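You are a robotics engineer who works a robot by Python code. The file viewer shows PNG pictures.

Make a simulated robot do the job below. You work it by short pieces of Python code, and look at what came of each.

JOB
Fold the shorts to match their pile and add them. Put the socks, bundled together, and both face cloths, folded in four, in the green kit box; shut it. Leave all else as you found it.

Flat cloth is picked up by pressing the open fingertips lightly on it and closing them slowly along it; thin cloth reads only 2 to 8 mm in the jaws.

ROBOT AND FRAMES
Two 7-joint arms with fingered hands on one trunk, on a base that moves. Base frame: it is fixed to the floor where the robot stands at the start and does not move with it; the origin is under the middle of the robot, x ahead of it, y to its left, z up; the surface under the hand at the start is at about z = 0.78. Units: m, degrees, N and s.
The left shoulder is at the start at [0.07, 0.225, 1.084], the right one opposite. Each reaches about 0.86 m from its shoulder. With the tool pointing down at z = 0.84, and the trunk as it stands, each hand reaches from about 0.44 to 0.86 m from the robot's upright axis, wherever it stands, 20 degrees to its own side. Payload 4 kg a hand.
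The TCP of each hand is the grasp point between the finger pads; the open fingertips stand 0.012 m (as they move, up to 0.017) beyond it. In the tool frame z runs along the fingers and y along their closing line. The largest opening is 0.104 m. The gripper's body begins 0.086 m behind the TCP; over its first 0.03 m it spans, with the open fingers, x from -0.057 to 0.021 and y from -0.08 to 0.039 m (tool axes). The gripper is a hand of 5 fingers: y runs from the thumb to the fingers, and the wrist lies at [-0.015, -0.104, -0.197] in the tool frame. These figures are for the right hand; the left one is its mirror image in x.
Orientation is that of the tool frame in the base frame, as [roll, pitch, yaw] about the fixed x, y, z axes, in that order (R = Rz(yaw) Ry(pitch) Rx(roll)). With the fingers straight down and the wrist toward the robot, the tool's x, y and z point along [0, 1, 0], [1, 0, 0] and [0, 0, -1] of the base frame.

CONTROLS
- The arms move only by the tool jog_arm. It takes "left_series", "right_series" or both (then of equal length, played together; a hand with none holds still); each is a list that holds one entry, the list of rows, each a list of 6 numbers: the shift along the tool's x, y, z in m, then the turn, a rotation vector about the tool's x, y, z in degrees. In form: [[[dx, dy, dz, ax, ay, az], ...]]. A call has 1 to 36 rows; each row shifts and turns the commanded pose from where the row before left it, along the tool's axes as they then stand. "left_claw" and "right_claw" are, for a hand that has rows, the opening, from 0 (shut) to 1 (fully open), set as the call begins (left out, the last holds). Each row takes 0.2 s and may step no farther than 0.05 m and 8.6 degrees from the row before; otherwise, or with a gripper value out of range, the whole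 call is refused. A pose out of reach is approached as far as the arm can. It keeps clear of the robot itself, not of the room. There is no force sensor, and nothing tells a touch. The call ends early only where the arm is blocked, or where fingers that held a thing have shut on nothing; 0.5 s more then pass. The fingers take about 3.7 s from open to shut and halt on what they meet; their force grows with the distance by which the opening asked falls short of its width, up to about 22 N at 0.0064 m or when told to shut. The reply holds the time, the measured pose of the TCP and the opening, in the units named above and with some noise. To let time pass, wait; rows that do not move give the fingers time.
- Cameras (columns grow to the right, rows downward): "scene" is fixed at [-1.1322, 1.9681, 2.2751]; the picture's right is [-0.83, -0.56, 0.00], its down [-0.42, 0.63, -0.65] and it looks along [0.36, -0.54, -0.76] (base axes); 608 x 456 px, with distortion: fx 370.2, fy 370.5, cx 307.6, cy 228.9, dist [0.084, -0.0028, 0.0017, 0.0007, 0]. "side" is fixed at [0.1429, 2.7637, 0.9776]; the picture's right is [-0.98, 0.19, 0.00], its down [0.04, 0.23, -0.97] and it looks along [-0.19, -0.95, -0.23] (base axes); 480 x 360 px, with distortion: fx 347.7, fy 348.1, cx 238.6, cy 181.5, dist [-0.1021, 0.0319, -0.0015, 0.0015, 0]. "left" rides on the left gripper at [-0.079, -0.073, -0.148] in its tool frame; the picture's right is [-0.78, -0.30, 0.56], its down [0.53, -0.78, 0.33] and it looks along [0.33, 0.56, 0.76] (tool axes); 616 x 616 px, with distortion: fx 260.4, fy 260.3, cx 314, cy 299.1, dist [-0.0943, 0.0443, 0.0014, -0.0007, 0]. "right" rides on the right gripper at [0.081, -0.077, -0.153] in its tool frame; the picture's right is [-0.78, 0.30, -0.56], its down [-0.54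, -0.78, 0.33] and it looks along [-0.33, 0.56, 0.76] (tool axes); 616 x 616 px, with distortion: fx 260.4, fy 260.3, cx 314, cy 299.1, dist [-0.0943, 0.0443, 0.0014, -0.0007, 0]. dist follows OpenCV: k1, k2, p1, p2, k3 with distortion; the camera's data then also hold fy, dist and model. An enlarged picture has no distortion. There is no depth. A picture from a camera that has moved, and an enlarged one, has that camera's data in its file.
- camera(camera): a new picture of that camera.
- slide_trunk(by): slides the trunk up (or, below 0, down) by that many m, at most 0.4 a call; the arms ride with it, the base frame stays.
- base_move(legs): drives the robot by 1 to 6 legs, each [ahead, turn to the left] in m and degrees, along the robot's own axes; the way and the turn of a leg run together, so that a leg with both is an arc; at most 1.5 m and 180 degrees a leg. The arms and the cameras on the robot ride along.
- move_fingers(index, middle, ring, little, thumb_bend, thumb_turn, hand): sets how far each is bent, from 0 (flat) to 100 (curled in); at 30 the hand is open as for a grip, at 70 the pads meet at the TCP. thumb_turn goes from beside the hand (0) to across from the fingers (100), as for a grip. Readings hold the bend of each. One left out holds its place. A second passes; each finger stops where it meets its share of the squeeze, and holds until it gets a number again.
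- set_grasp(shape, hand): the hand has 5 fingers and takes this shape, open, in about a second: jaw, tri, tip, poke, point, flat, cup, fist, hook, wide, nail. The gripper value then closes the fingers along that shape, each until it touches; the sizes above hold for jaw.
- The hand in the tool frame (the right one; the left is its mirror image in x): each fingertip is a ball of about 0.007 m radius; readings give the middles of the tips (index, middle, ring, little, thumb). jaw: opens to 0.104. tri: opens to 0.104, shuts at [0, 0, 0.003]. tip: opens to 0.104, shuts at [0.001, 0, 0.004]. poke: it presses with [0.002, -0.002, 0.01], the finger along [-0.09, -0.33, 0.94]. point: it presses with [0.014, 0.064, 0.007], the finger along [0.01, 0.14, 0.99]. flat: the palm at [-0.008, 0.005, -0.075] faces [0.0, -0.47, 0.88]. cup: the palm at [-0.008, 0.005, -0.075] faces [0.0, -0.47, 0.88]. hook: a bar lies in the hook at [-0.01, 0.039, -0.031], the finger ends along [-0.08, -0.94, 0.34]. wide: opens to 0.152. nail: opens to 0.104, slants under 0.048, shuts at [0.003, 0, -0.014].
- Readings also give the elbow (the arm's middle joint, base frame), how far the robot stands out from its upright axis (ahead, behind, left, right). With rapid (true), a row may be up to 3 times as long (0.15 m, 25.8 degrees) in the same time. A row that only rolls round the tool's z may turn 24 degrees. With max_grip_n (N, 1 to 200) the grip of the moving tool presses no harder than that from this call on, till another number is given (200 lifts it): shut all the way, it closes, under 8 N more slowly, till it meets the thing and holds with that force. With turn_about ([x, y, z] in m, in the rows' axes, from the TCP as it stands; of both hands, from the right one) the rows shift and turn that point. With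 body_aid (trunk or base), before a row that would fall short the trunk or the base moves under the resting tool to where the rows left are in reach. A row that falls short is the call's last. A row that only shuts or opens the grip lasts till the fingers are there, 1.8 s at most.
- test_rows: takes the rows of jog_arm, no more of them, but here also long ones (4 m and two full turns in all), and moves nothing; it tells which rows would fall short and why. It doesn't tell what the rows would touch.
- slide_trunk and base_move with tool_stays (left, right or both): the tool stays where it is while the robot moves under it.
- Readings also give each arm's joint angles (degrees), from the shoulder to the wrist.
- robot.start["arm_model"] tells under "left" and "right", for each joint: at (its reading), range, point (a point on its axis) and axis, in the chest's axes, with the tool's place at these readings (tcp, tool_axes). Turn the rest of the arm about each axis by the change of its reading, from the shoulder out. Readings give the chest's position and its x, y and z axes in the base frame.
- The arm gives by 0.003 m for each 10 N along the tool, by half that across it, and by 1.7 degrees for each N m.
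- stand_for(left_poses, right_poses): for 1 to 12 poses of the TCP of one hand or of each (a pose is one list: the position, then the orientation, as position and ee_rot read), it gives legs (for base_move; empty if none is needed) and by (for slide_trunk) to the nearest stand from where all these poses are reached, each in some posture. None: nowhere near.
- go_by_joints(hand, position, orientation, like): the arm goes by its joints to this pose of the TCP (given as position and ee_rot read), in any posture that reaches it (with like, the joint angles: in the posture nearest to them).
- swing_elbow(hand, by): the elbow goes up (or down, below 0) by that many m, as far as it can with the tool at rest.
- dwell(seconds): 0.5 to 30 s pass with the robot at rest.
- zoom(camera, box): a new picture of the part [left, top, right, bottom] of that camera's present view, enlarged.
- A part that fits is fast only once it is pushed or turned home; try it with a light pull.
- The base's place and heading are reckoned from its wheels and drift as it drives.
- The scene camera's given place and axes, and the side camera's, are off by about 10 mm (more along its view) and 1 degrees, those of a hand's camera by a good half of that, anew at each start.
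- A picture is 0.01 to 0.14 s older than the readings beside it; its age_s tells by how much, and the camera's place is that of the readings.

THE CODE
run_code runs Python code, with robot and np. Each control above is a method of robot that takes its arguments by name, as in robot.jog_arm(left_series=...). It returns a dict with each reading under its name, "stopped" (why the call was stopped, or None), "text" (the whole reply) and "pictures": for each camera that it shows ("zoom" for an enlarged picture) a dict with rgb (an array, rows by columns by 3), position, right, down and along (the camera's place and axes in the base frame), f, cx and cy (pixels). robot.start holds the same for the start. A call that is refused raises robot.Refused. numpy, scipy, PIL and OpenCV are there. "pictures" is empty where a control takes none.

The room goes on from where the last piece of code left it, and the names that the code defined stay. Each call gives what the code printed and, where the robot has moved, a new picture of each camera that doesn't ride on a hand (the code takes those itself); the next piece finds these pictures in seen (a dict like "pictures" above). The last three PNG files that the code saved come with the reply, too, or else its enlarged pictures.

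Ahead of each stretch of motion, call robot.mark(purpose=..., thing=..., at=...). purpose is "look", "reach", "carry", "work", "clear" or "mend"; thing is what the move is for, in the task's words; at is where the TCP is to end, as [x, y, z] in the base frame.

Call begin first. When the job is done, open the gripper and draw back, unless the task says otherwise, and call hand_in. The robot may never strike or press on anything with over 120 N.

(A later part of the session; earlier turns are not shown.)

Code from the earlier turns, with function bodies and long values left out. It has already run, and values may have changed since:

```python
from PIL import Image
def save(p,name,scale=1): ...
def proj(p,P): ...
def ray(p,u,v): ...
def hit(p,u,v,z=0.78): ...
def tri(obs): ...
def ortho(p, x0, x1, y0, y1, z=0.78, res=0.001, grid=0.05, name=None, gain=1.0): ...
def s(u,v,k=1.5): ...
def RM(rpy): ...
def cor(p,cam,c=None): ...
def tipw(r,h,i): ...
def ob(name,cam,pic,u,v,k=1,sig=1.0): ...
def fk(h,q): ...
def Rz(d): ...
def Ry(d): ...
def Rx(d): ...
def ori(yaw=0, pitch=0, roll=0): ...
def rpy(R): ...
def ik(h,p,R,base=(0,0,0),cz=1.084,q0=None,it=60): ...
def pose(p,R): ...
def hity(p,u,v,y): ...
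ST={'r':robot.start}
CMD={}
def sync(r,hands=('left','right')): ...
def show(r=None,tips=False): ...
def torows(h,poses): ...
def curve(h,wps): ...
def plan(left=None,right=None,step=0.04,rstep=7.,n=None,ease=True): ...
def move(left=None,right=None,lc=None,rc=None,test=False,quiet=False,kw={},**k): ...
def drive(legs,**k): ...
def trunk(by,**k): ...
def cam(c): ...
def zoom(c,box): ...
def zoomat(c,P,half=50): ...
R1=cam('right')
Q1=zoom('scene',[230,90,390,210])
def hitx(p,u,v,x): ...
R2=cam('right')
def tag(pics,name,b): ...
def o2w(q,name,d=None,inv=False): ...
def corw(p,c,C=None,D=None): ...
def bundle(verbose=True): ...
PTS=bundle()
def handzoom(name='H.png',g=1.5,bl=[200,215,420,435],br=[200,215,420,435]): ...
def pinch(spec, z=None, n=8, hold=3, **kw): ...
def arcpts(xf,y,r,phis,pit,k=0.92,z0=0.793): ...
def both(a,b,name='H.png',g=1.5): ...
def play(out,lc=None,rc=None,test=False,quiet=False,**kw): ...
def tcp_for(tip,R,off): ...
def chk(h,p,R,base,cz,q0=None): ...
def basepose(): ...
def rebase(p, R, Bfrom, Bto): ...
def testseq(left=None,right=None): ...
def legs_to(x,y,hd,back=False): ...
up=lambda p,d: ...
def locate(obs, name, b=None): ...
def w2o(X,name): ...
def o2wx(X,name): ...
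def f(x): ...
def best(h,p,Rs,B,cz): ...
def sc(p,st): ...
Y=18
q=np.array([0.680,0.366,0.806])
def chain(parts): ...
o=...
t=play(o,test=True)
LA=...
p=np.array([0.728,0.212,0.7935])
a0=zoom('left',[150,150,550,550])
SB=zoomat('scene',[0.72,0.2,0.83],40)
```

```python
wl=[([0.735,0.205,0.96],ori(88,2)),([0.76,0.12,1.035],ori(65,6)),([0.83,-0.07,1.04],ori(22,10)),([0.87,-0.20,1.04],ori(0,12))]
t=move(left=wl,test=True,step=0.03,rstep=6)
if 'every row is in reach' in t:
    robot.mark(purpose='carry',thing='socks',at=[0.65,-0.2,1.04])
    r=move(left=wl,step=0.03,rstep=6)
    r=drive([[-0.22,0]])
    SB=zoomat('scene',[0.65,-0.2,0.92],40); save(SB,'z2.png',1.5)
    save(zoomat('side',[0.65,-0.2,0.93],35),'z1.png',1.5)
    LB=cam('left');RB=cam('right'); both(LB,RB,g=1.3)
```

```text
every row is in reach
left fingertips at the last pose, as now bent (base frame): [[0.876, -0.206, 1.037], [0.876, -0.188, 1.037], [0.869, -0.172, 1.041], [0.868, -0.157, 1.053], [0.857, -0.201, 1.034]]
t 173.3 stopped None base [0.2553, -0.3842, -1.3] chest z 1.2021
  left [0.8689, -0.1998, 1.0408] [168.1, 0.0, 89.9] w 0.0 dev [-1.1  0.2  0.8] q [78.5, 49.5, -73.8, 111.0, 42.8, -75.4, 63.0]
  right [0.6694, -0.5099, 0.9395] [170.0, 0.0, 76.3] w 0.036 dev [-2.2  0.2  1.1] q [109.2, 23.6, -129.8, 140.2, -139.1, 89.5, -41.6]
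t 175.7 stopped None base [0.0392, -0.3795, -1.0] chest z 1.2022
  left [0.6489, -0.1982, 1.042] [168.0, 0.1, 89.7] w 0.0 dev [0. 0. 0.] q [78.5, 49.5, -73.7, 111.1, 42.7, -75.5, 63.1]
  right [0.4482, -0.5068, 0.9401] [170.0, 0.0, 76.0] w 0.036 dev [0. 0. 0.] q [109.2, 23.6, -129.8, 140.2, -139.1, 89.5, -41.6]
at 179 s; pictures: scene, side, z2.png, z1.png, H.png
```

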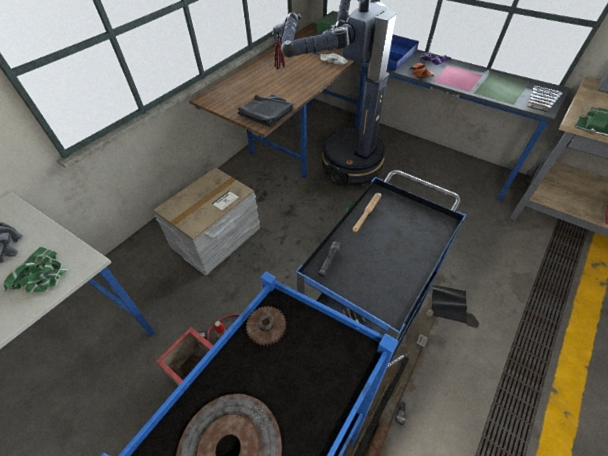

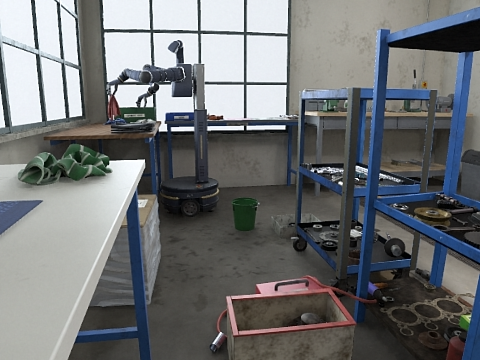

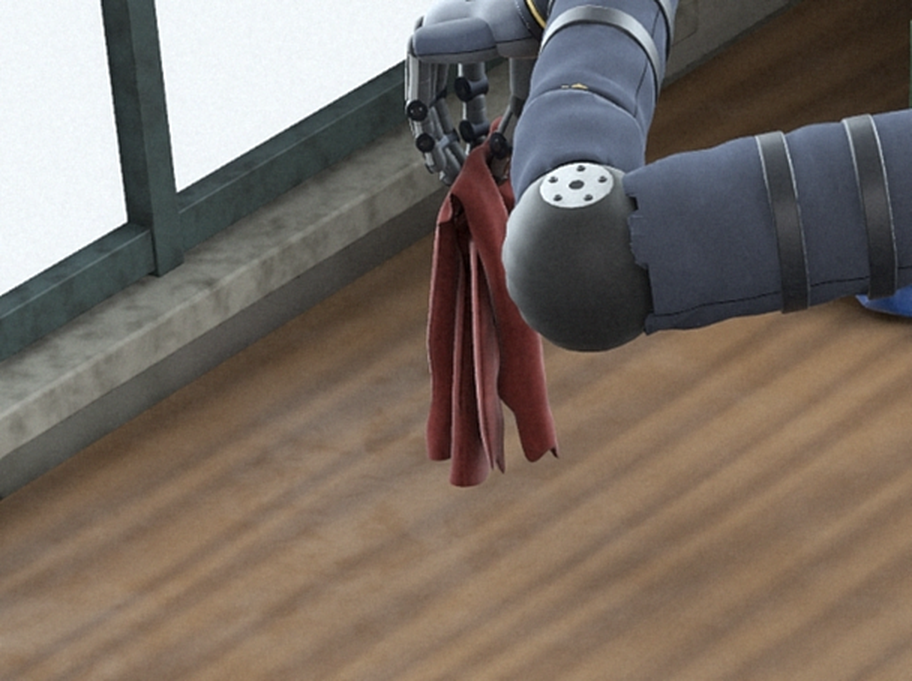

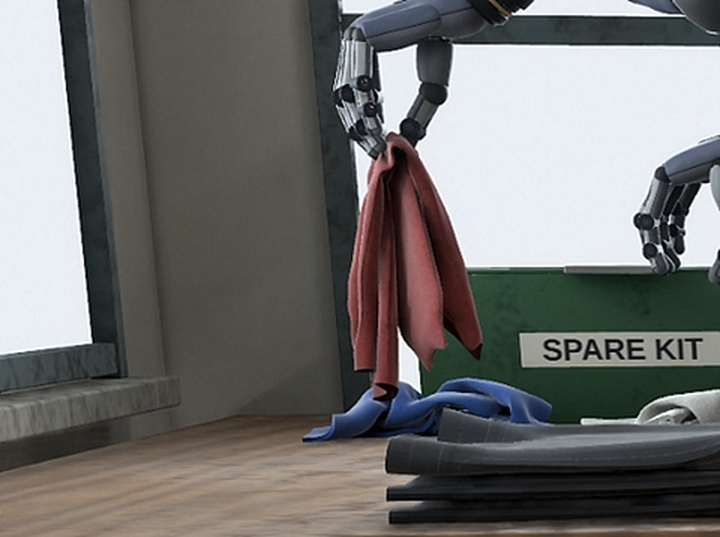

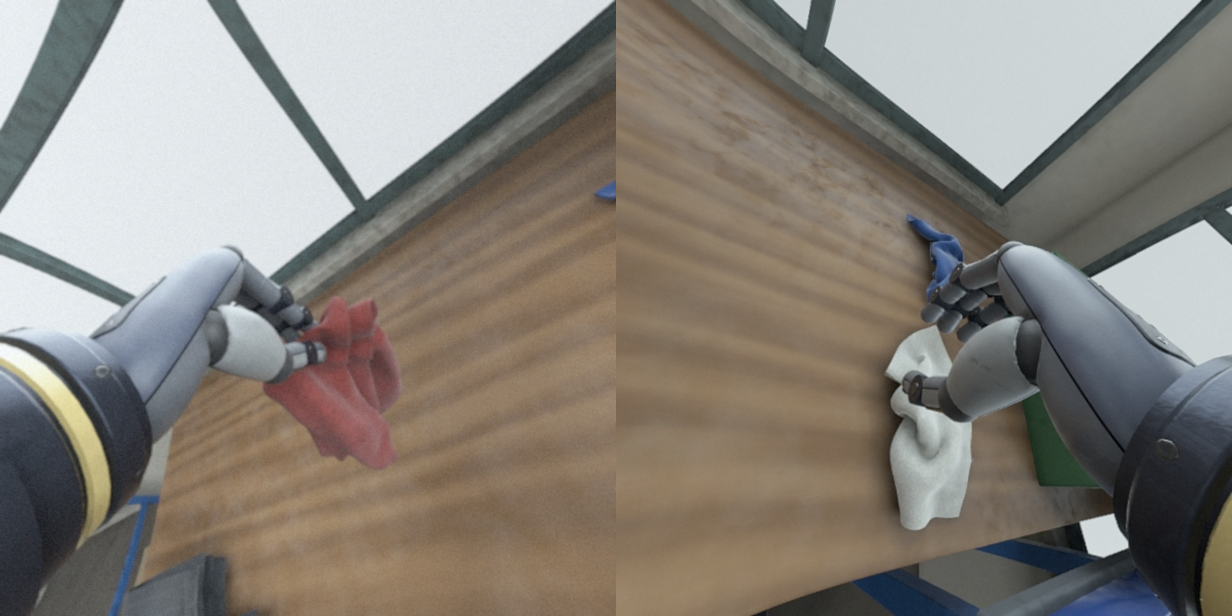

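```python
wl=[([0.715,-0.215,1.01],ori(0,14)),([0.70,-0.22,0.965],ori(0,16)),([0.61,-0.22,0.935],ori(0,18)),([0.525,-0.22,0.87],ori(0,23)),([0.47,-0.22,0.812],ori(0,28))]
t=move(left=wl,test=True,step=0.025,rstep=6)
if 'every row is in reach' in t:
    robot.mark(purpose='work',thing='socks',at=wl[-1][0])
    r=move(left=wl,step=0.025,rstep=6)
    SB=zoomat('scene',[0.56,-0.22,0.8],35); save(SB,'z2.png',1.5)
    LB=cam('left');RB=cam('right'); both(LB,RB,g=1.3)
```

```text
every row is in reach
left fingertips at the last pose, as now bent (base frame): [[0.478, -0.225, 0.81], [0.478, -0.207, 0.809], [0.471, -0.191, 0.811], [0.467, -0.176, 0.823], [0.462, -0.221, 0.802]]
t 183.3 stopped None base [0.0392, -0.3795, -0.9] chest z 1.2014
  left [0.4706, -0.2205, 0.8114] [152.1, -0.3, 90.0] w 0.0 dev [ 0.6 -0.5 -0.6] q [37.5, 52.1, -94.6, 127.4, -31.5, -80.0, 100.4]
  right [0.4495, -0.5069, 0.9395] [170.0, 0.0, 76.0] w 0.036 dev [ 1.3 -0.1 -0.6] q [109.3, 23.7, -129.8, 140.3, -139.0, 89.4, -41.6]
at 183 s; pictures: scene, side, z2.png, H.png
```

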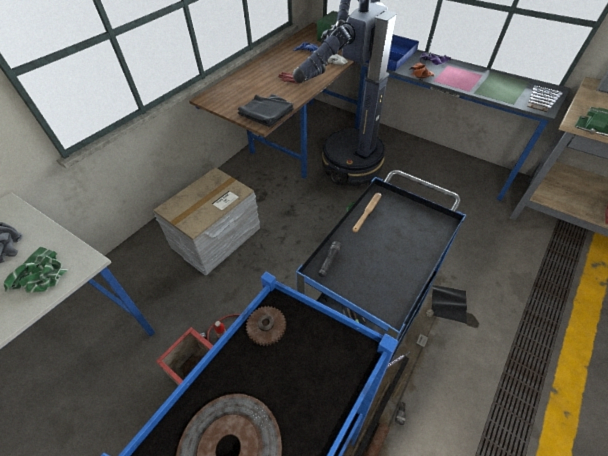

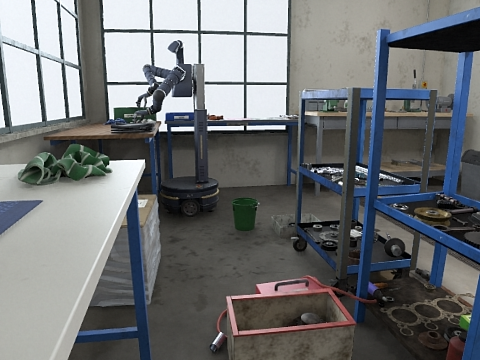

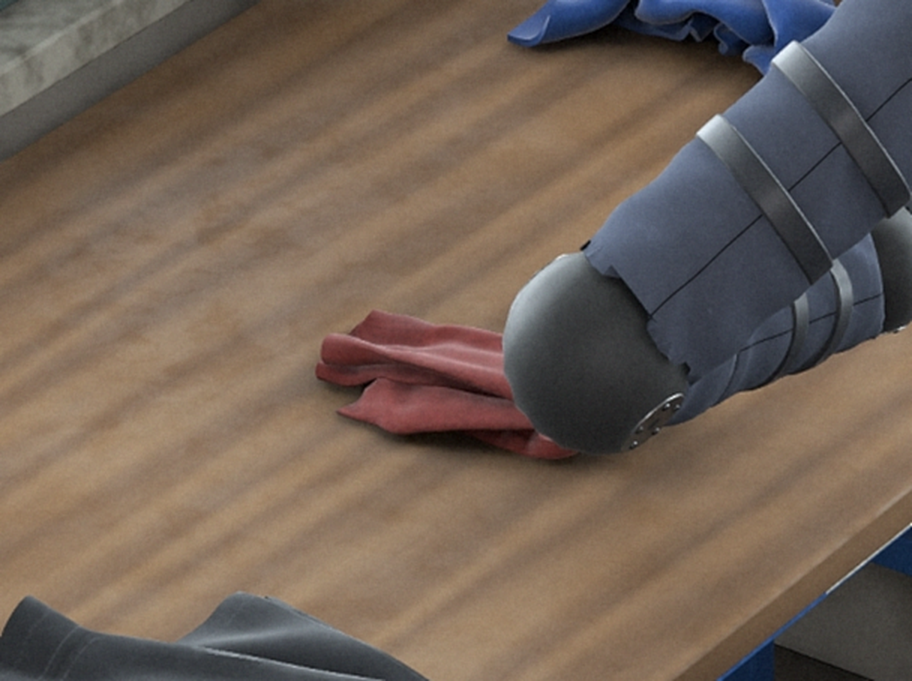

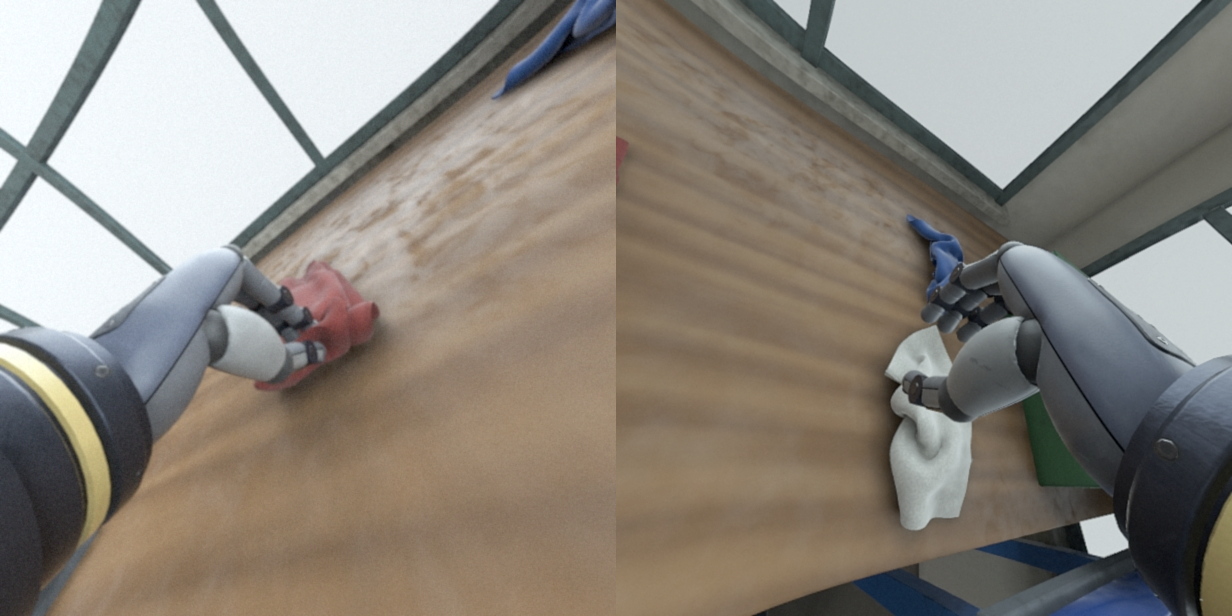

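```python
for uv in [(1094,247),(990,208),(835,155),(620,72)]: print('wall foot',hit(cor(Q1,'scene'),*s(*uv,1.8),0))
print('mullion',tri([(corw(R2,'right'),*s(880,237)),(corw(R1,'right'),*s(815,48))]))
for n in ['boxTFL','boxTFR','boxTBR','tabL','tabR']: print(n,w2o(PTS[n],'sA'))
def lidpose(al,yaw,pit,rad,x,H,gap=0.027,lift=0.0):
    # thumb ball under the lid, 'rad' from the hinge H=(y,z), lid raised by al
    a=np.radians(al); u=np.array([0,np.cos(a),np.sin(a)]); n=np.array([0,-np.sin(a),np.cos(a)])
    tip=np.array([x,H[0],H[1]])+u*rad+n*(-0.011+lift)
    R=ori(yaw,pit); return tip-R@np.array([0,-gap,0.003]),R
H=(-1.062,0.928)
for yaw in (-90,-75,-60):
    seq=[([0.50,-0.60,0.96],ori(-45,35)),lidpose(0,yaw,62,0.31,0.54,H),lidpose(0,yaw,62,0.255,0.54,H)]+[lidpose(a,yaw,62-0.42*a,0.245,0.54,H) for a in (15,30,45,60,75,90,100)]
    print(yaw,testseq(right=[(np.array(p),R) for p,R in seq]))
```

```text
wall foot [ 0.0215 -1.1698  0.    ]
wall foot [ 0.1974 -1.1708  0.    ]
wall foot [ 0.4638 -1.1602  0.    ]
wall foot [ 0.8702 -1.1679  0.    ]
mullion (array([ 0.1033, -0.3217,  1.138 ]), [nan, nan])
boxTFL [ 0.7484 -0.8133  0.9293]
boxTFR [ 0.3471 -0.8185  0.932 ]
boxTBR [ 0.3543 -1.0641  0.9291]
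tabL [ 0.6001 -0.7896  0.9314]
tabR [ 0.4983 -0.7913  0.9299]
-90 right hand would fall short: row 2, 3, 4, 5, 6 (row 2: joint 3, 6 at its end (1 is at the shoulder); short by 0.104 m and 33.0 degrees; another posture of the arm reaches the last pose; with body_aid the robot looks for a place from which the rows are in reach)
-75 right hand would fall short: row 2, 3, 4, 5 (row 2: joint 3, 6 at its end (1 is at the shoulder); short by 0.113 m and 27.0 degrees; another posture of the arm reaches the last pose; with body_aid the robot looks for a place from which the rows are in reach)
-60 right hand would fall short: row 2, 3, 4, 5 (row 2: joint 3, 6 at its end (1 is at the shoulder); short by 0.116 m and 21.0 degrees; another posture of the arm reaches the last pose; with body_aid the robot looks for a place from which the rows are in reach)
at 183 s; pictures: scene, side
```

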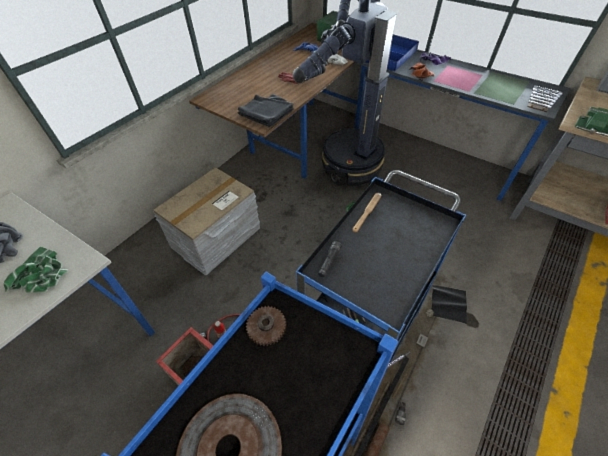

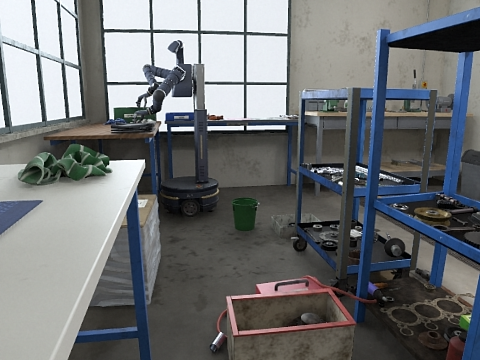

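```python
def track(h,poses,q0,B=None,cz=None,pr=True):
    B=basepose() if B is None else B; cz=ST['r']['chest position'][2] if cz is None else cz
    q=q0; worst=999; we=0
    for p,R in poses:
        q,e,m,P=ik(h,p,R,B,cz,q0=q,it=40); worst=min(worst,m); we=max(we,e)
        if pr: print('   e%.3f m%3.0f'%(e,m),np.round(q).astype(int),'elbow',np.round(Rz(B[2])@P[3]+[B[0],B[1],cz],2))
    return worst,we
for yaw in (-75,-60):
  for q0 in ([10,10,-10,100,-80,-70,80],[10,10,-10,100,100,70,-100]):
    seq=[lidpose(0,yaw,62,0.31,0.54,H),lidpose(0,yaw,62,0.255,0.54,H)]+[lidpose(a,yaw,62-0.38*a,0.245,0.54,H) for a in (25,50,75,100)]
    seq+=[([0.50,-0.75,1.15],ori(-30,20)),([0.57,-0.22,0.95],ori(10,0)),([0.57,-0.22,0.80],ori(10,0)),([0.6,-0.94,1.08],ori(0,0)),([0.55,-0.94,0.82],ori(0,10))]
    print(yaw,q0); track('right',seq,q0)
```

```text
-75 [10, 10, -10, 100, -80, -70, 80]
   e0.000 m 25 [  9   2 -13  97 -94 -85  75] elbow [ 0.17 -0.61  0.88]
   e0.000 m 29 [  8   6  -7  98 -90 -80  76] elbow [ 0.17 -0.64  0.88]
   e0.000 m 28 [ 18   5   1 112 -74 -79  48] elbow [ 0.22 -0.64  0.9 ]
   e0.000 m 28 [ 36   5  15 113 -60 -80  24] elbow [ 0.31 -0.64  0.95]
   e0.000 m 33 [ 55  10  29 100 -53 -79   9] elbow [ 0.38 -0.68  1.03]
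   e0.000 m 42 [ 71  20  40  76 -51 -73   4] elbow [ 0.39 -0.74  1.12]
   e0.000 m  3 [  54  -16   25  136  -39 -112  -32] elbow [ 0.37 -0.53  1.03]
   e0.000 m  9 [ 53 -14 -58  81  11 -96  52] elbow [ 0.37 -0.52  1.02]
   e0.000 m 14 [ 49  -9 -74  69  11 -75  63] elbow [ 0.35 -0.54  0.99]
   e0.000 m 39 [ 64  71 -39  75  77 -76  -4] elbow [ 0.21 -0.92  1.16]
   e0.000 m 62 [ 22  79 -48  82  87 -17  -4] elbow [ 0.14 -0.93  1.14]
-75 [10, 10, -10, 100, 100, 70, -100]
   e0.000 m 22 [   8   -1  -10   97   83   82 -105] elbow [ 0.17 -0.6   0.88]
   e0.000 m 25 [   8    2   -4   98   87   76 -104] elbow [ 0.17 -0.62  0.88]
   e0.000 m 27 [  18    4    2  112  105   78 -132] elbow [ 0.22 -0.63  0.9 ]
   e0.000 m 21 [  35   12    9  113  124   87 -151] elbow [ 0.3  -0.68  0.95]
   e0.000 m 12 [  49   23   17  100  139   90 -160] elbow [ 0.34 -0.75  1.02]
   e0.000 m  6 [  63   31   26   76  144   83 -166] elbow [ 0.36 -0.79  1.09]
   e0.176 m  2 [  46   14   11  138  162  113 -170] elbow [ 0.34 -0.69  0.99]
   e0.115 m  2 [  38  -21  -39   82  162   96 -149] elbow [ 0.3  -0.48  0.97]
   e0.017 m  2 [  28  -21  -43   69  162   74 -143] elbow [ 0.26 -0.48  0.94]
   e0.454 m  2 [  50   27   33   92  162  105 -170] elbow [ 0.33 -0.77  1.03]
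   e0.612 m  2 [ -14   54   20  115  162   59 -170] elbow [ 0.07 -0.88  1.01]
-60 [10, 10, -10, 100, -80, -70, 80]
   e0.000 m 32 [  1   9 -14 107 -85 -74  76] elbow [ 0.13 -0.65  0.88]
   e0.000 m 36 [  0  14  -8 108 -80 -69  77] elbow [ 0.12 -0.68  0.88]
   e0.000 m 22 [ 11  12   3 122 -56 -72  45] elbow [ 0.18 -0.68  0.89]
   e0.000 m 23 [ 30  13  16 121 -38 -80  18] elbow [ 0.28 -0.69  0.93]
   e0.000 m 32 [ 50  17  29 105 -30 -83   1] elbow [ 0.35 -0.72  1.02]
   e0.000 m 36 [ 66  27  37  80 -28 -79  -7] elbow [ 0.37 -0.77  1.1 ]
   e0.000 m  3 [  54  -16   25  136  -39 -112  -31] elbow [ 0.37 -0.53  1.03]
   e0.000 m  9 [ 53 -14 -58  81  11 -96  52] elbow [ 0.37 -0.52  1.02]
   e0.000 m 14 [ 49  -9 -74  69  12 -75  63] elbow [ 0.35 -0.54  0.99]
   e0.000 m 39 [ 64  71 -39  75  77 -76  -4] elbow [ 0.21 -0.92  1.16]
   e0.000 m 62 [ 22  79 -48  82  87 -17  -4] elbow [ 0.14 -0.93  1.14]
-60 [10, 10, -10, 100, 100, 70, -100]
   e0.000 m 30 [   1    7  -12  107   93   71 -104] elbow [ 0.12 -0.64  0.87]
   e0.000 m 33 [   0   10   -5  108   98   65 -104] elbow [ 0.12 -0.66  0.88]
   e0.000 m 22 [  11   16    0  122  125   75 -133] elbow [ 0.18 -0.7   0.89]
   e0.000 m 16 [  27   26    9  121  148   88 -150] elbow [ 0.25 -0.76  0.95]
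   e0.000 m  3 [  43   32   19  105  161   90 -164] elbow [ 0.3  -0.79  1.01]
   e0.040 m  2 [  58   38   25   80  162   84 -170] elbow [ 0.32 -0.82  1.08]
   e0.176 m  2 [  46   14   11  138  162  113 -170] elbow [ 0.34 -0.69  0.99]
   e0.115 m  2 [  38  -21  -39   82  162   96 -149] elbow [ 0.3  -0.48  0.97]
   e0.017 m  2 [  28  -21  -43   69  162   74 -143] elbow [ 0.26 -0.48  0.94]
   e0.454 m  2 [  50   27   33   92  162  105 -170] elbow [ 0.33 -0.77  1.03]
   e0.612 m  2 [ -14   54   20  115  162   59 -170] elbow [ 0.07 -0.88  1.01]
at 183 s; pictures: none, as the robot has not moved
```

```python
for yaw,pit,pe in [(-35,62,62),(-25,62,62),(-35,55,55),(-25,55,55),(-15,55,55),(-25,48,48)]:
    seq=[([0.47,-0.62,0.97],ori(-25,35)),lidpose(0,yaw,pit,0.31,0.48,H,gap=.037),lidpose(0,yaw,pit,0.258,0.52,H,gap=.037)]+[lidpose(a,yaw-0.1*a,pit+(pe-pit)*a/100,0.245,0.52,H,gap=.037) for a in (15,30,45,60,75,90,100)]
    print(yaw,pit,testseq(right=[(np.array(p),R) for p,R in seq])[:260])
```

```text
-35 62 right hand would fall short: row 1, 2, 3, 4, 5, 6, 7, 8, 9, 10 (row 1: joint 4 at its end (1 is at the shoulder); short by 0.06 m and 14.0 degrees; another posture of the arm reaches the last pose; with body_aid the robot looks for a place from which the rows 
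-25 62 right hand would fall short: row 1, 2, 3, 4, 5, 6, 7, 8, 9, 10 (row 1: joint 4 at its end (1 is at the shoulder); short by 0.06 m and 14.0 degrees; another posture of the arm reaches the last pose; with body_aid the robot looks for a place from which the rows 
-35 55 right hand would fall short: row 1, 2, 3, 4, 5, 6, 7, 8, 9, 10 (row 1: joint 4 at its end (1 is at the shoulder); short by 0.06 m and 14.0 degrees; another posture of the arm reaches the last pose; with body_aid the robot looks for a place from which the rows 
-25 55 right hand would fall short: row 1, 2, 3, 4, 5, 6, 7, 8, 9, 10 (row 1: joint 4 at its end (1 is at the shoulder); short by 0.06 m and 14.0 degrees; another posture of the arm reaches the last pose; with body_aid the robot looks for a place from which the rows 
-15 55 right hand would fall short: row 1, 2, 3, 4, 5, 6, 7, 8, 9, 10 (row 1: joint 4 at its end (1 is at the shoulder); short by 0.06 m and 14.0 degrees; another posture of the arm reaches the last pose; with body_aid the robot looks for a place from which the rows 
-25 48 right hand would fall short: row 1, 2, 3, 4, 5, 6, 7, 8, 9, 10 (row 1: joint 4 at its end (1 is at the shoulder); short by 0.06 m and 14.0 degrees; another posture of the arm reaches the last pose; with body_aid the robot looks for a place from which the rows
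at 183 s; pictures: scene, side
```

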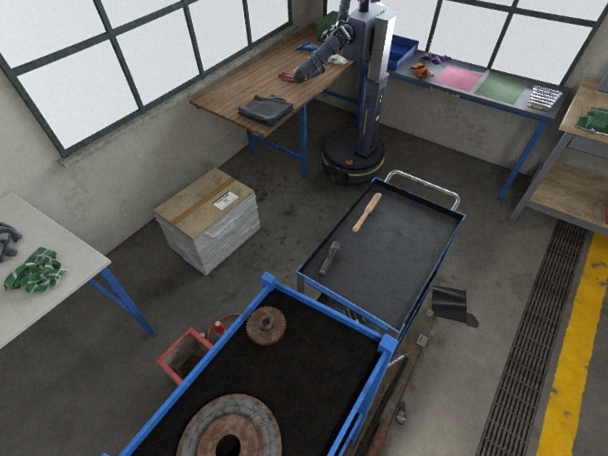

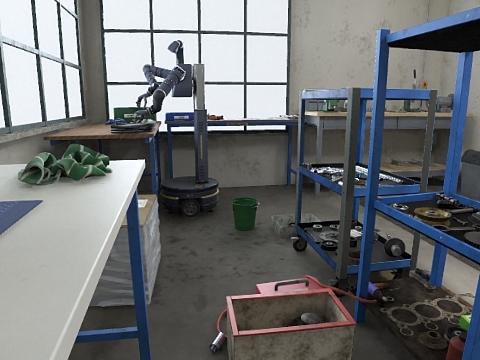

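```python
Bn=basepose(); Bb=(Bn[0],Bn[1],-68)
def T(w,B): return [rebase(np.array(p,float),R,B,Bn) for p,R in w]
for yaw in (-80,):
    seq=[([0.53,-0.68,1.0],ori(yaw,45)),lidpose(0,yaw,62,0.31,0.54,H,gap=.03),lidpose(0,yaw,62,0.258,0.54,H,gap=.03)]+[lidpose(a,yaw,62-0.15*a,0.245,0.54,H,gap=.03) for a in (15,30,45,60,75,90,100)]
    seq+=[([0.54,-0.95,1.15],ori(-70,35)),([0.56,-0.6,1.05],ori(-30,10)),([0.57,-0.21,0.92],ori(0,0)),([0.57,-0.21,0.80],ori(0,0)),([0.57,-0.3,1.05],ori(0,0)),([0.68,-0.94,1.08],ori(-25,0)),([0.69,-0.95,0.90],ori(-25,0)),([0.63,-0.93,0.82],ori(-25,10))]
    print(testseq(left=[(up(CMD['left'][0],0.08),ori(0,28))]+T(seq,Bb)))
    track('left',seq,ST['r']['left_joint angles'],B=Bb)
```

```text
left hand would fall short: row 14, 15, 16, 17 (row 14: joint 4 at its end (1 is at the shoulder); short by 0.405 m and 31.0 degrees; another posture of the arm reaches the last pose; with body_aid the robot looks for a place from which the rows are in reach)
   e0.000 m 11 [ 50 100 -87 133 -58 -33 135] elbow [ 0.57 -0.21  1.23]
   e0.000 m 24 [ 37  76 -80 110 -80 -52 148] elbow [ 0.59 -0.3   1.13]
   e0.000 m 28 [ 32  68 -68 104 -78 -43 144] elbow [ 0.58 -0.32  1.09]
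   e0.000 m 33 [ 30  69 -53 111 -61 -32 127] elbow [ 0.58 -0.32  1.09]
   e0.000 m 31 [ 37  68 -49 113 -33 -27 103] elbow [ 0.59 -0.33  1.1 ]
   e0.000 m 35 [ 54  65 -56 109  -7 -28  82] elbow [ 0.59 -0.37  1.12]
   e0.000 m 44 [ 69  58 -63 100  11 -29  67] elbow [ 0.59 -0.43  1.14]
   e0.000 m 57 [ 78  48 -67  87  23 -29  56] elbow [ 0.57 -0.49  1.16]
   e0.000 m 59 [ 84  36 -70  68  33 -25  45] elbow [ 0.54 -0.55  1.18]
   e0.000 m 50 [ 88  27 -72  52  45 -21  33] elbow [ 0.51 -0.59  1.19]
   e0.000 m 47 [ 78  50 -64  97  32 -54  52] elbow [ 0.58 -0.48  1.16]
   e0.019 m  2 [ 64  94 -58 142  49 -90  87] elbow [ 0.58 -0.24  1.21]
   e0.064 m  2 [  42  145 -119  138  -11  -27  136] elbow [ 0.39 -0.11  1.39]
   e0.000 m  6 [  67  136 -141  126  -17  -38  133] elbow [ 0.41 -0.07  1.28]
   e0.175 m  2 [ 31 145 -82 142  49 -25 104] elbow [ 0.41 -0.16  1.42]
   e0.154 m  2 [-64 145  50  44  93 -63  62] elbow [ 0.53 -0.53  1.31]
   e0.318 m  2 [-64 145  31  48  98 -41  76] elbow [ 0.54 -0.53  1.31]
   e0.354 m  2 [-64 145  29  70  58 -45 123] elbow [ 0.54 -0.53  1.31]
at 183 s; pictures: scene, side
```

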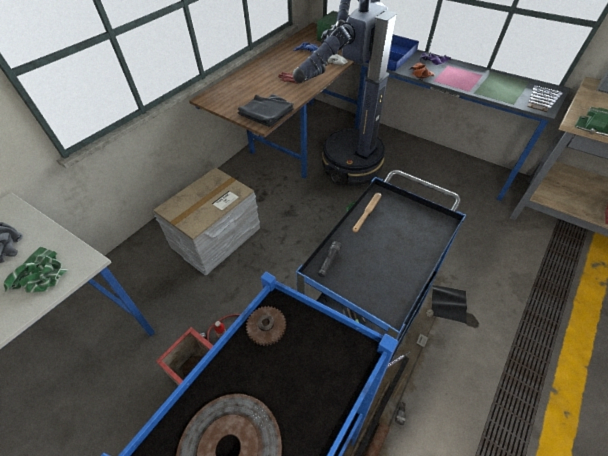

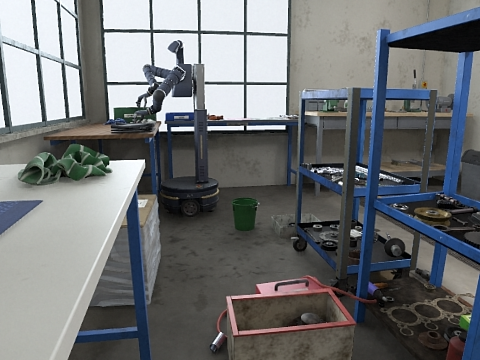

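```python
l0=CMD['left'][0].copy(); r0=CMD['right'][0].copy()
o=chain([dict(left=[(l0+[-0.004,0,0.004],None),(l0+[-0.008,0,0.011],None)],right=[(r0+[0.005,0.002,0],None),(r0+[0.015,0.008,0],None)],n=4,ease=False),
         dict(left=[(l0+[-0.012,0.002,0.06],ori(0,24)),([0.50,-0.10,0.96],ori(-5,22)),([0.56,0.06,1.0],ori(-12,25))],right=[([0.49,-0.47,0.94],ori(-10,8)),([0.535,-0.37,0.93],ori(-4,4)),([0.565,-0.225,0.90],ori(0,1))],step=0.035)])
t=play(o,test=True)
if 'every row is in reach' in t:
    robot.mark(purpose='reach',thing='socks',at=[0.565,-0.225,0.90])
    r=play(o,lc=0.45,rc=0.75)
    SB=zoomat('scene',[0.56,-0.22,0.8],30); save(SB,'z2.png',1.5)
    LB=cam('left');RB=cam('right'); both(LB,RB,g=1.3)
    a=ortho(cor(LB,'left'),0.40,0.74,-0.36,-0.08,z=0.79,res=0.0005,gain=1.2); b=ortho(cor(RB,'right'),0.40,0.74,-0.36,-0.08,z=0.79,res=0.0005,gain=1.4)
    Image.fromarray(np.hstack([a,b])).save('oH.png')
```

```text
left hand would fall short: row 9 (row 9: joint 4 at its end (1 is at the shoulder); short by 0.024 m and 1.0 degrees; another posture of the arm reaches the last pose; with body_aid the robot looks for a place from which the rows are in reach)
left fingertips at the last pose, as now bent (base frame): [[0.568, 0.053, 0.998], [0.57, 0.071, 0.997], [0.567, 0.088, 1.0], [0.567, 0.103, 1.011], [0.552, 0.061, 0.991]]
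right fingertips at the last pose, as now bent (base frame): [[0.591, -0.219, 0.896], [0.592, -0.236, 0.896], [0.591, -0.253, 0.899], [0.593, -0.267, 0.912], [0.539, -0.225, 0.896]]
at 183 s; pictures: scene, side
```

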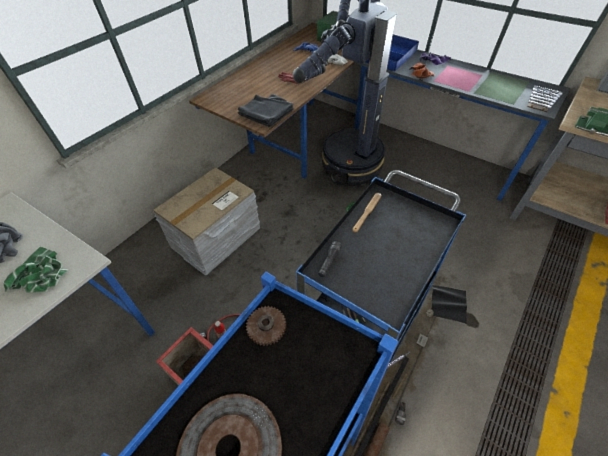

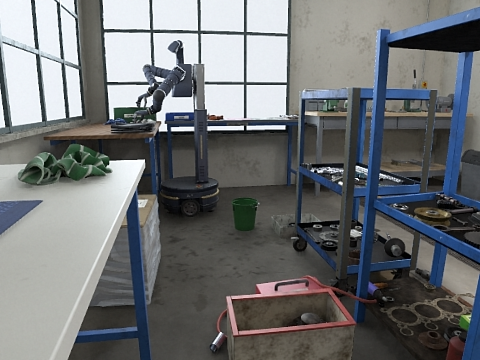

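```python
o=chain([dict(left=[(l0+[-0.004,0,0.004],None),(l0+[-0.008,0,0.011],None)],right=[(r0+[0.005,0.002,0],None),(r0+[0.015,0.008,0],None)],n=4,ease=False),
         dict(left=[(l0+[-0.004,0.004,0.06],ori(0,24)),([0.535,-0.10,0.93],ori(-5,22)),([0.585,0.06,0.99],ori(-12,25))],right=[([0.49,-0.47,0.94],ori(-10,8)),([0.535,-0.37,0.93],ori(-4,4)),([0.565,-0.225,0.90],ori(0,1))],step=0.035)])
t=play(o,test=True)
if 'every row is in reach' in t:
    robot.mark(purpose='reach',thing='socks',at=[0.565,-0.225,0.90])
    r=play(o,lc=0.45,rc=0.75)
    SB=zoomat('scene',[0.56,-0.22,0.8],30); save(SB,'z2.png',1.5)
    LB=cam('left');RB=cam('right'); both(LB,RB,g=1.3)
    a=ortho(cor(LB,'left'),0.40,0.74,-0.36,-0.08,z=0.79,res=0.0005,gain=1.2); b=ortho(cor(RB,'right'),0.40,0.74,-0.36,-0.08,z=0.79,res=0.0005,gain=1.4)
    Image.fromarray(np.hstack([a,b])).save('oH.png')
```

```text
every row is in reach
left fingertips at the last pose, as now bent (base frame): [[0.593, 0.053, 0.988], [0.595, 0.071, 0.987], [0.592, 0.088, 0.99], [0.592, 0.103, 1.001], [0.577, 0.061, 0.981]]
right fingertips at the last pose, as now bent (base frame): [[0.591, -0.219, 0.896], [0.592, -0.236, 0.896], [0.591, -0.253, 0.899], [0.594, -0.267, 0.912], [0.539, -0.225, 0.896]]
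t 187.1 stopped None base [0.0391, -0.3795, -0.9] chest z 1.2031
  left [0.587, 0.0608, 0.9898] [154.8, 0.0, 77.9] w 0.0456 dev [ 2.   0.8 -0.2] q [57.3, 93.3, -73.1, 107.1, 72.7, -12.7, 15.7]
  right [0.5658, -0.2248, 0.899] [179.2, 0.3, 90.0] w 0.0795 dev [ 0.8  0.2 -1. ] q [82.8, -9.2, -101.5, 78.0, -133.5, 79.4, -85.3]
at 187 s; pictures: scene, side, z2.png, H.png, oH.png
```

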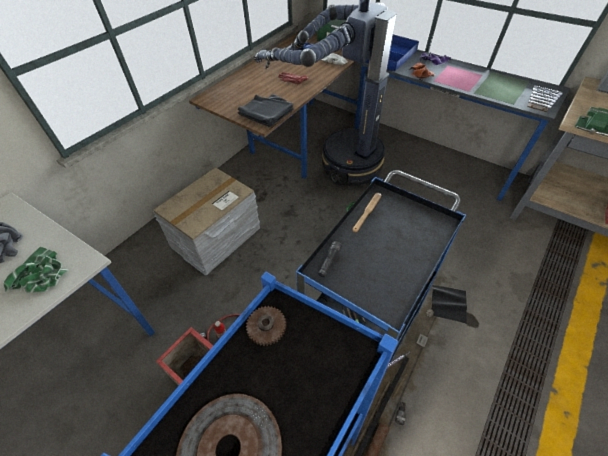

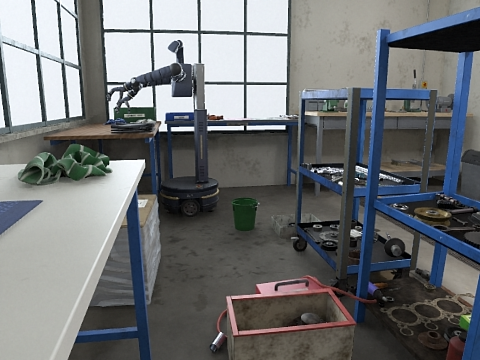

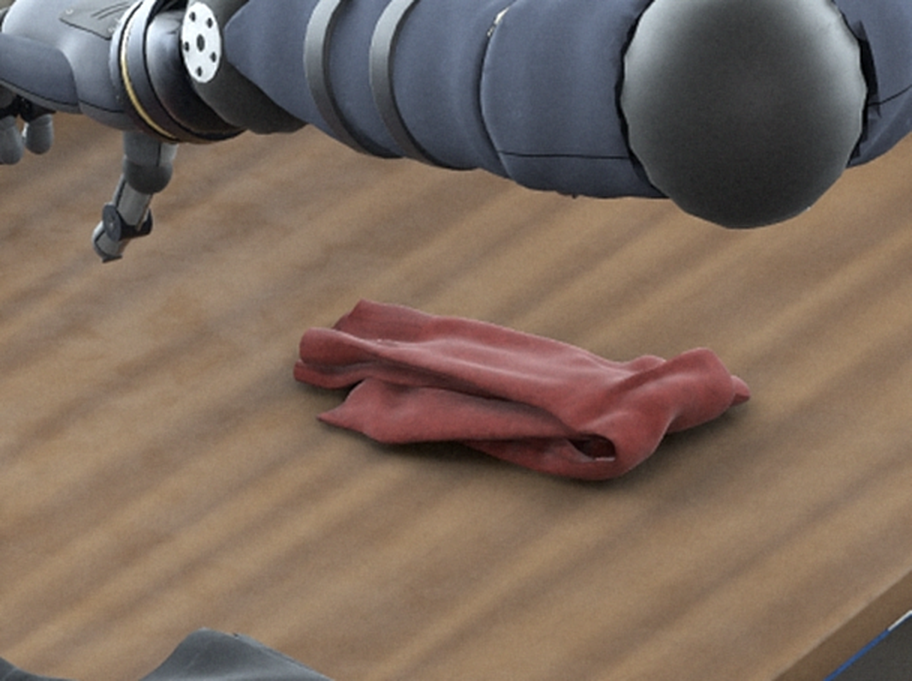

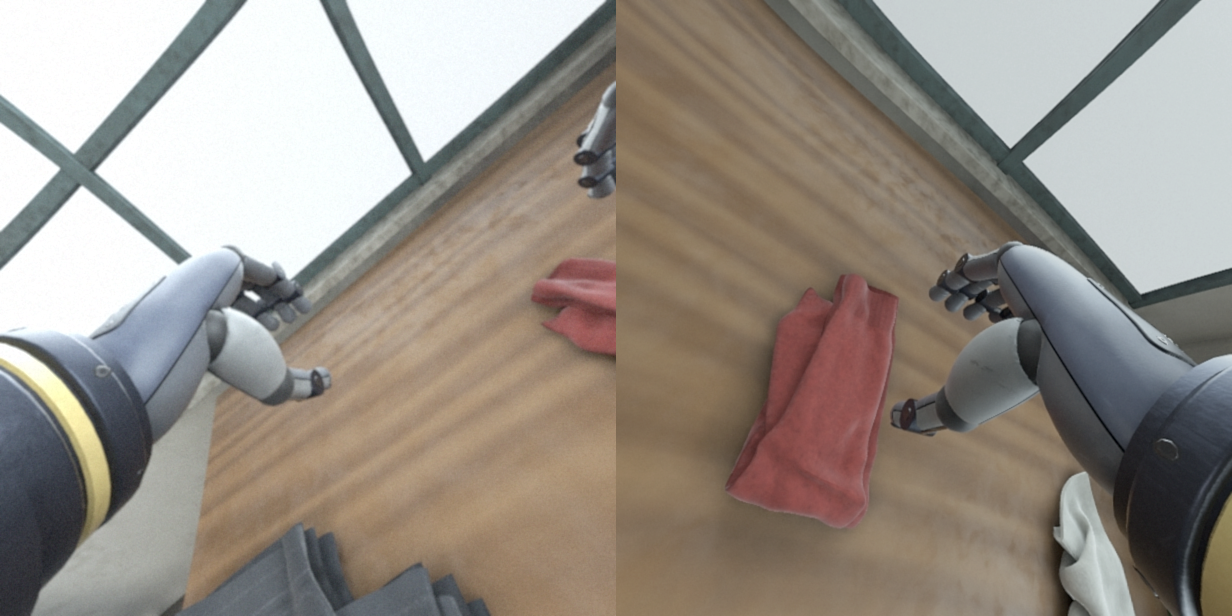

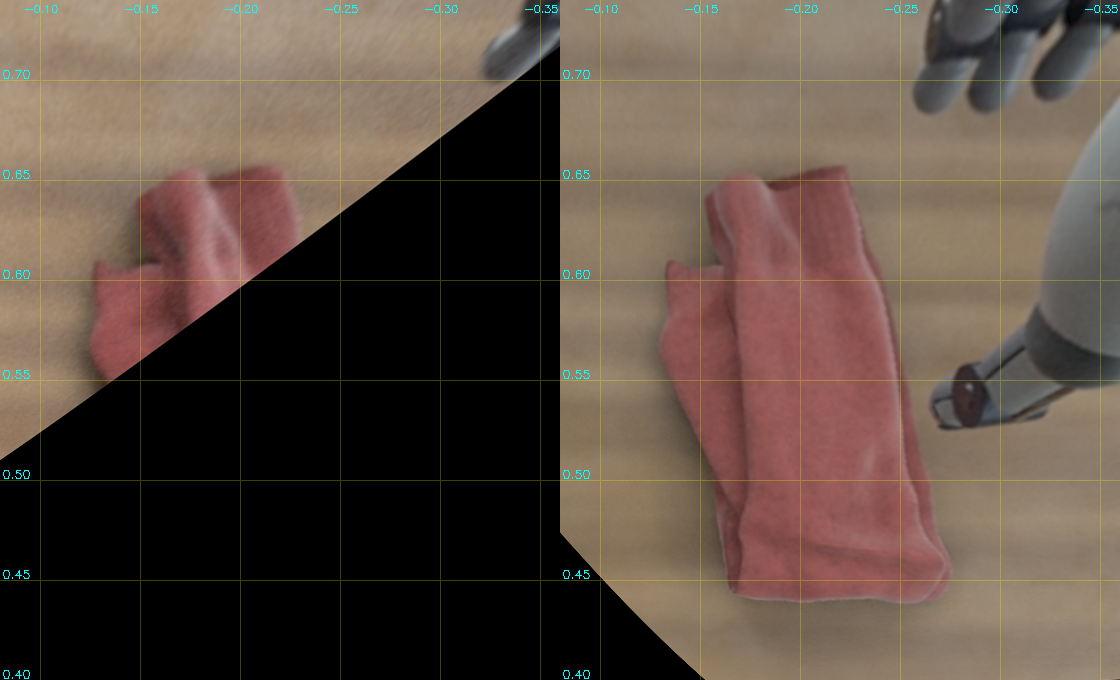

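```python
p=np.array([0.542,-0.189,0.798])
robot.mark(purpose='reach',thing='socks',at=p.tolist())
r=move(right=[(up(p,0.045),ori(10,1)),(up(p,0.012),None),(p,None)],step=0.018,quiet=True); show(tips=True)
a0=zoom('right',[66,150,466,550]); save(a0,'R.png')
```

```text
t 189.1 stopped None base [0.0391, -0.3795, -1.0] chest z 1.2017
  left [0.5863, 0.0599, 0.99] [154.8, 0.0, 77.8] w 0.0456 dev [ 1.3 -0.1  0. ] q [57.5, 93.4, -73.0, 107.2, 72.6, -12.9, 15.8]
     [52.0, 52.0, 52.0, 52.0, 52.0, 100.0] [[-0.0049, 0.031, 0.0034], [0.0107, 0.0306, 0.0032], [0.0269, 0.0316, 0.0005], [0.0425, 0.0324, -0.0129], [0.0003, -0.0326, 0.0028]]
  right [0.5424, -0.1888, 0.7987] [179.1, 0.2, 100.1] w 0.0795 dev [0.4 0.2 0.7] q [63.8, -12.6, -97.9, 68.5, -151.7, 71.8, -96.5]
     [40.0, 40.0, 40.0, 41.0, 39.0, 99.0] [[0.0059, 0.047, 0.004], [-0.0105, 0.0458, 0.0035], [-0.0281, 0.0467, 0.0003], [-0.0422, 0.0466, -0.0144], [-0.0006, -0.048, 0.0032]]
at 190 s; pictures: scene, side, R.png
```

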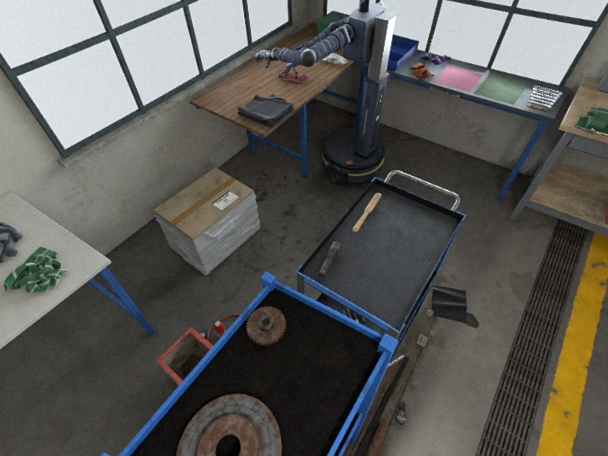

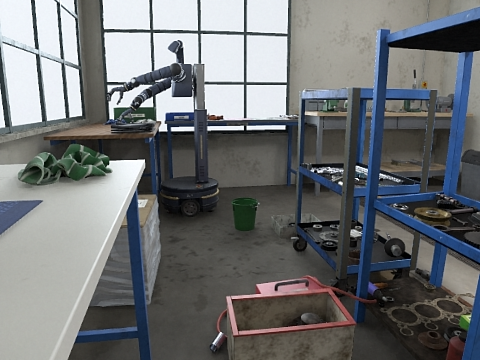

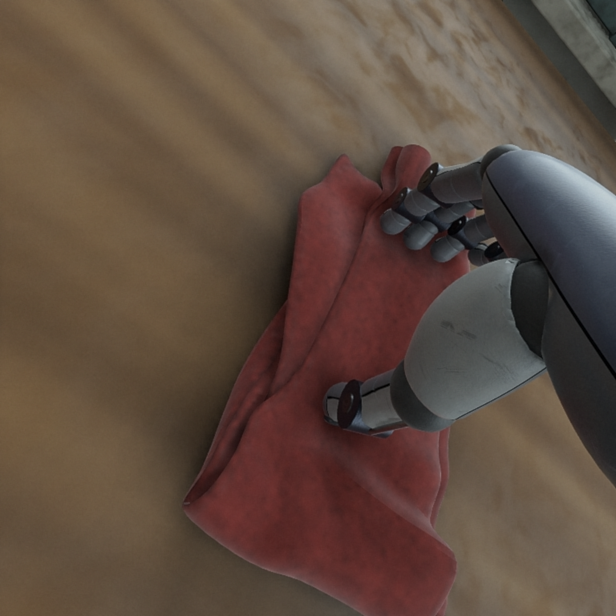

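```python
robot.mark(purpose='work',thing='socks',at=up(p,0.14).tolist())
r=pinch({'right':0},z=0.795,n=8,hold=8); show(tips=True)
a0=zoom('right',[66,150,466,550])
r=move(right=[(up(p,0.14),ori(10,4))],step=0.018)
both(a0,cam('right'),g=1.4)
SB=zoomat('scene',[0.55,-0.19,0.87],30); save(SB,'z2.png',1.5)
save(zoomat('side',[0.55,-0.19,0.88],30),'z1.png',1.5)
```

```text
t 193.7 stopped None base [0.0392, -0.3795, -0.9] chest z 1.2016
  left [0.5857, 0.0601, 0.9902] [154.8, 0.0, 77.8] w 0.0456 dev [0.7 0.1 0.2] q [57.4, 93.4, -73.0, 107.2, 72.8, -12.9, 15.7]
     [52.0, 52.0, 52.0, 52.0, 52.0, 100.0] [[-0.0049, 0.031, 0.0034], [0.0107, 0.0306, 0.0032], [0.0269, 0.0316, 0.0005], [0.0425, 0.0324, -0.0129], [0.0003, -0.0326, 0.0028]]
  right [0.542, -0.1875, 0.7984] [179.2, 0.1, 100.2] w 0.0027 dev [0.  1.5 3.4] q [63.8, -12.7, -97.9, 68.2, -151.7, 71.5, -96.5]
     [69.0, 71.0, 71.0, 72.0, 59.0, 100.0] [[0.004, 0.0024, 0.004], [-0.0114, 0.003, 0.0045], [-0.0276, 0.0006, -0.0004], [-0.0416, 0.0026, -0.0122], [-0.0029, -0.0232, 0.0025]]
t 196.5 stopped None base [0.0392, -0.3795, -0.9] chest z 1.2032
  left [0.5867, 0.0604, 0.9897] [154.8, 0.0, 77.8] w 0.0456 dev [ 1.7  0.4 -0.3] q [57.3, 93.3, -73.1, 107.2, 72.4, -12.7, 16.0]
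  right [0.5427, -0.1884, 0.9374] [175.9, 0.1, 100.0] w 0.0 dev [ 0.7  0.6 -0.6] q [76.8, -10.3, -90.3, 82.3, -144.0, 84.7, -96.8]
at 199 s; pictures: scene, side, H.png, z2.png, z1.png
```

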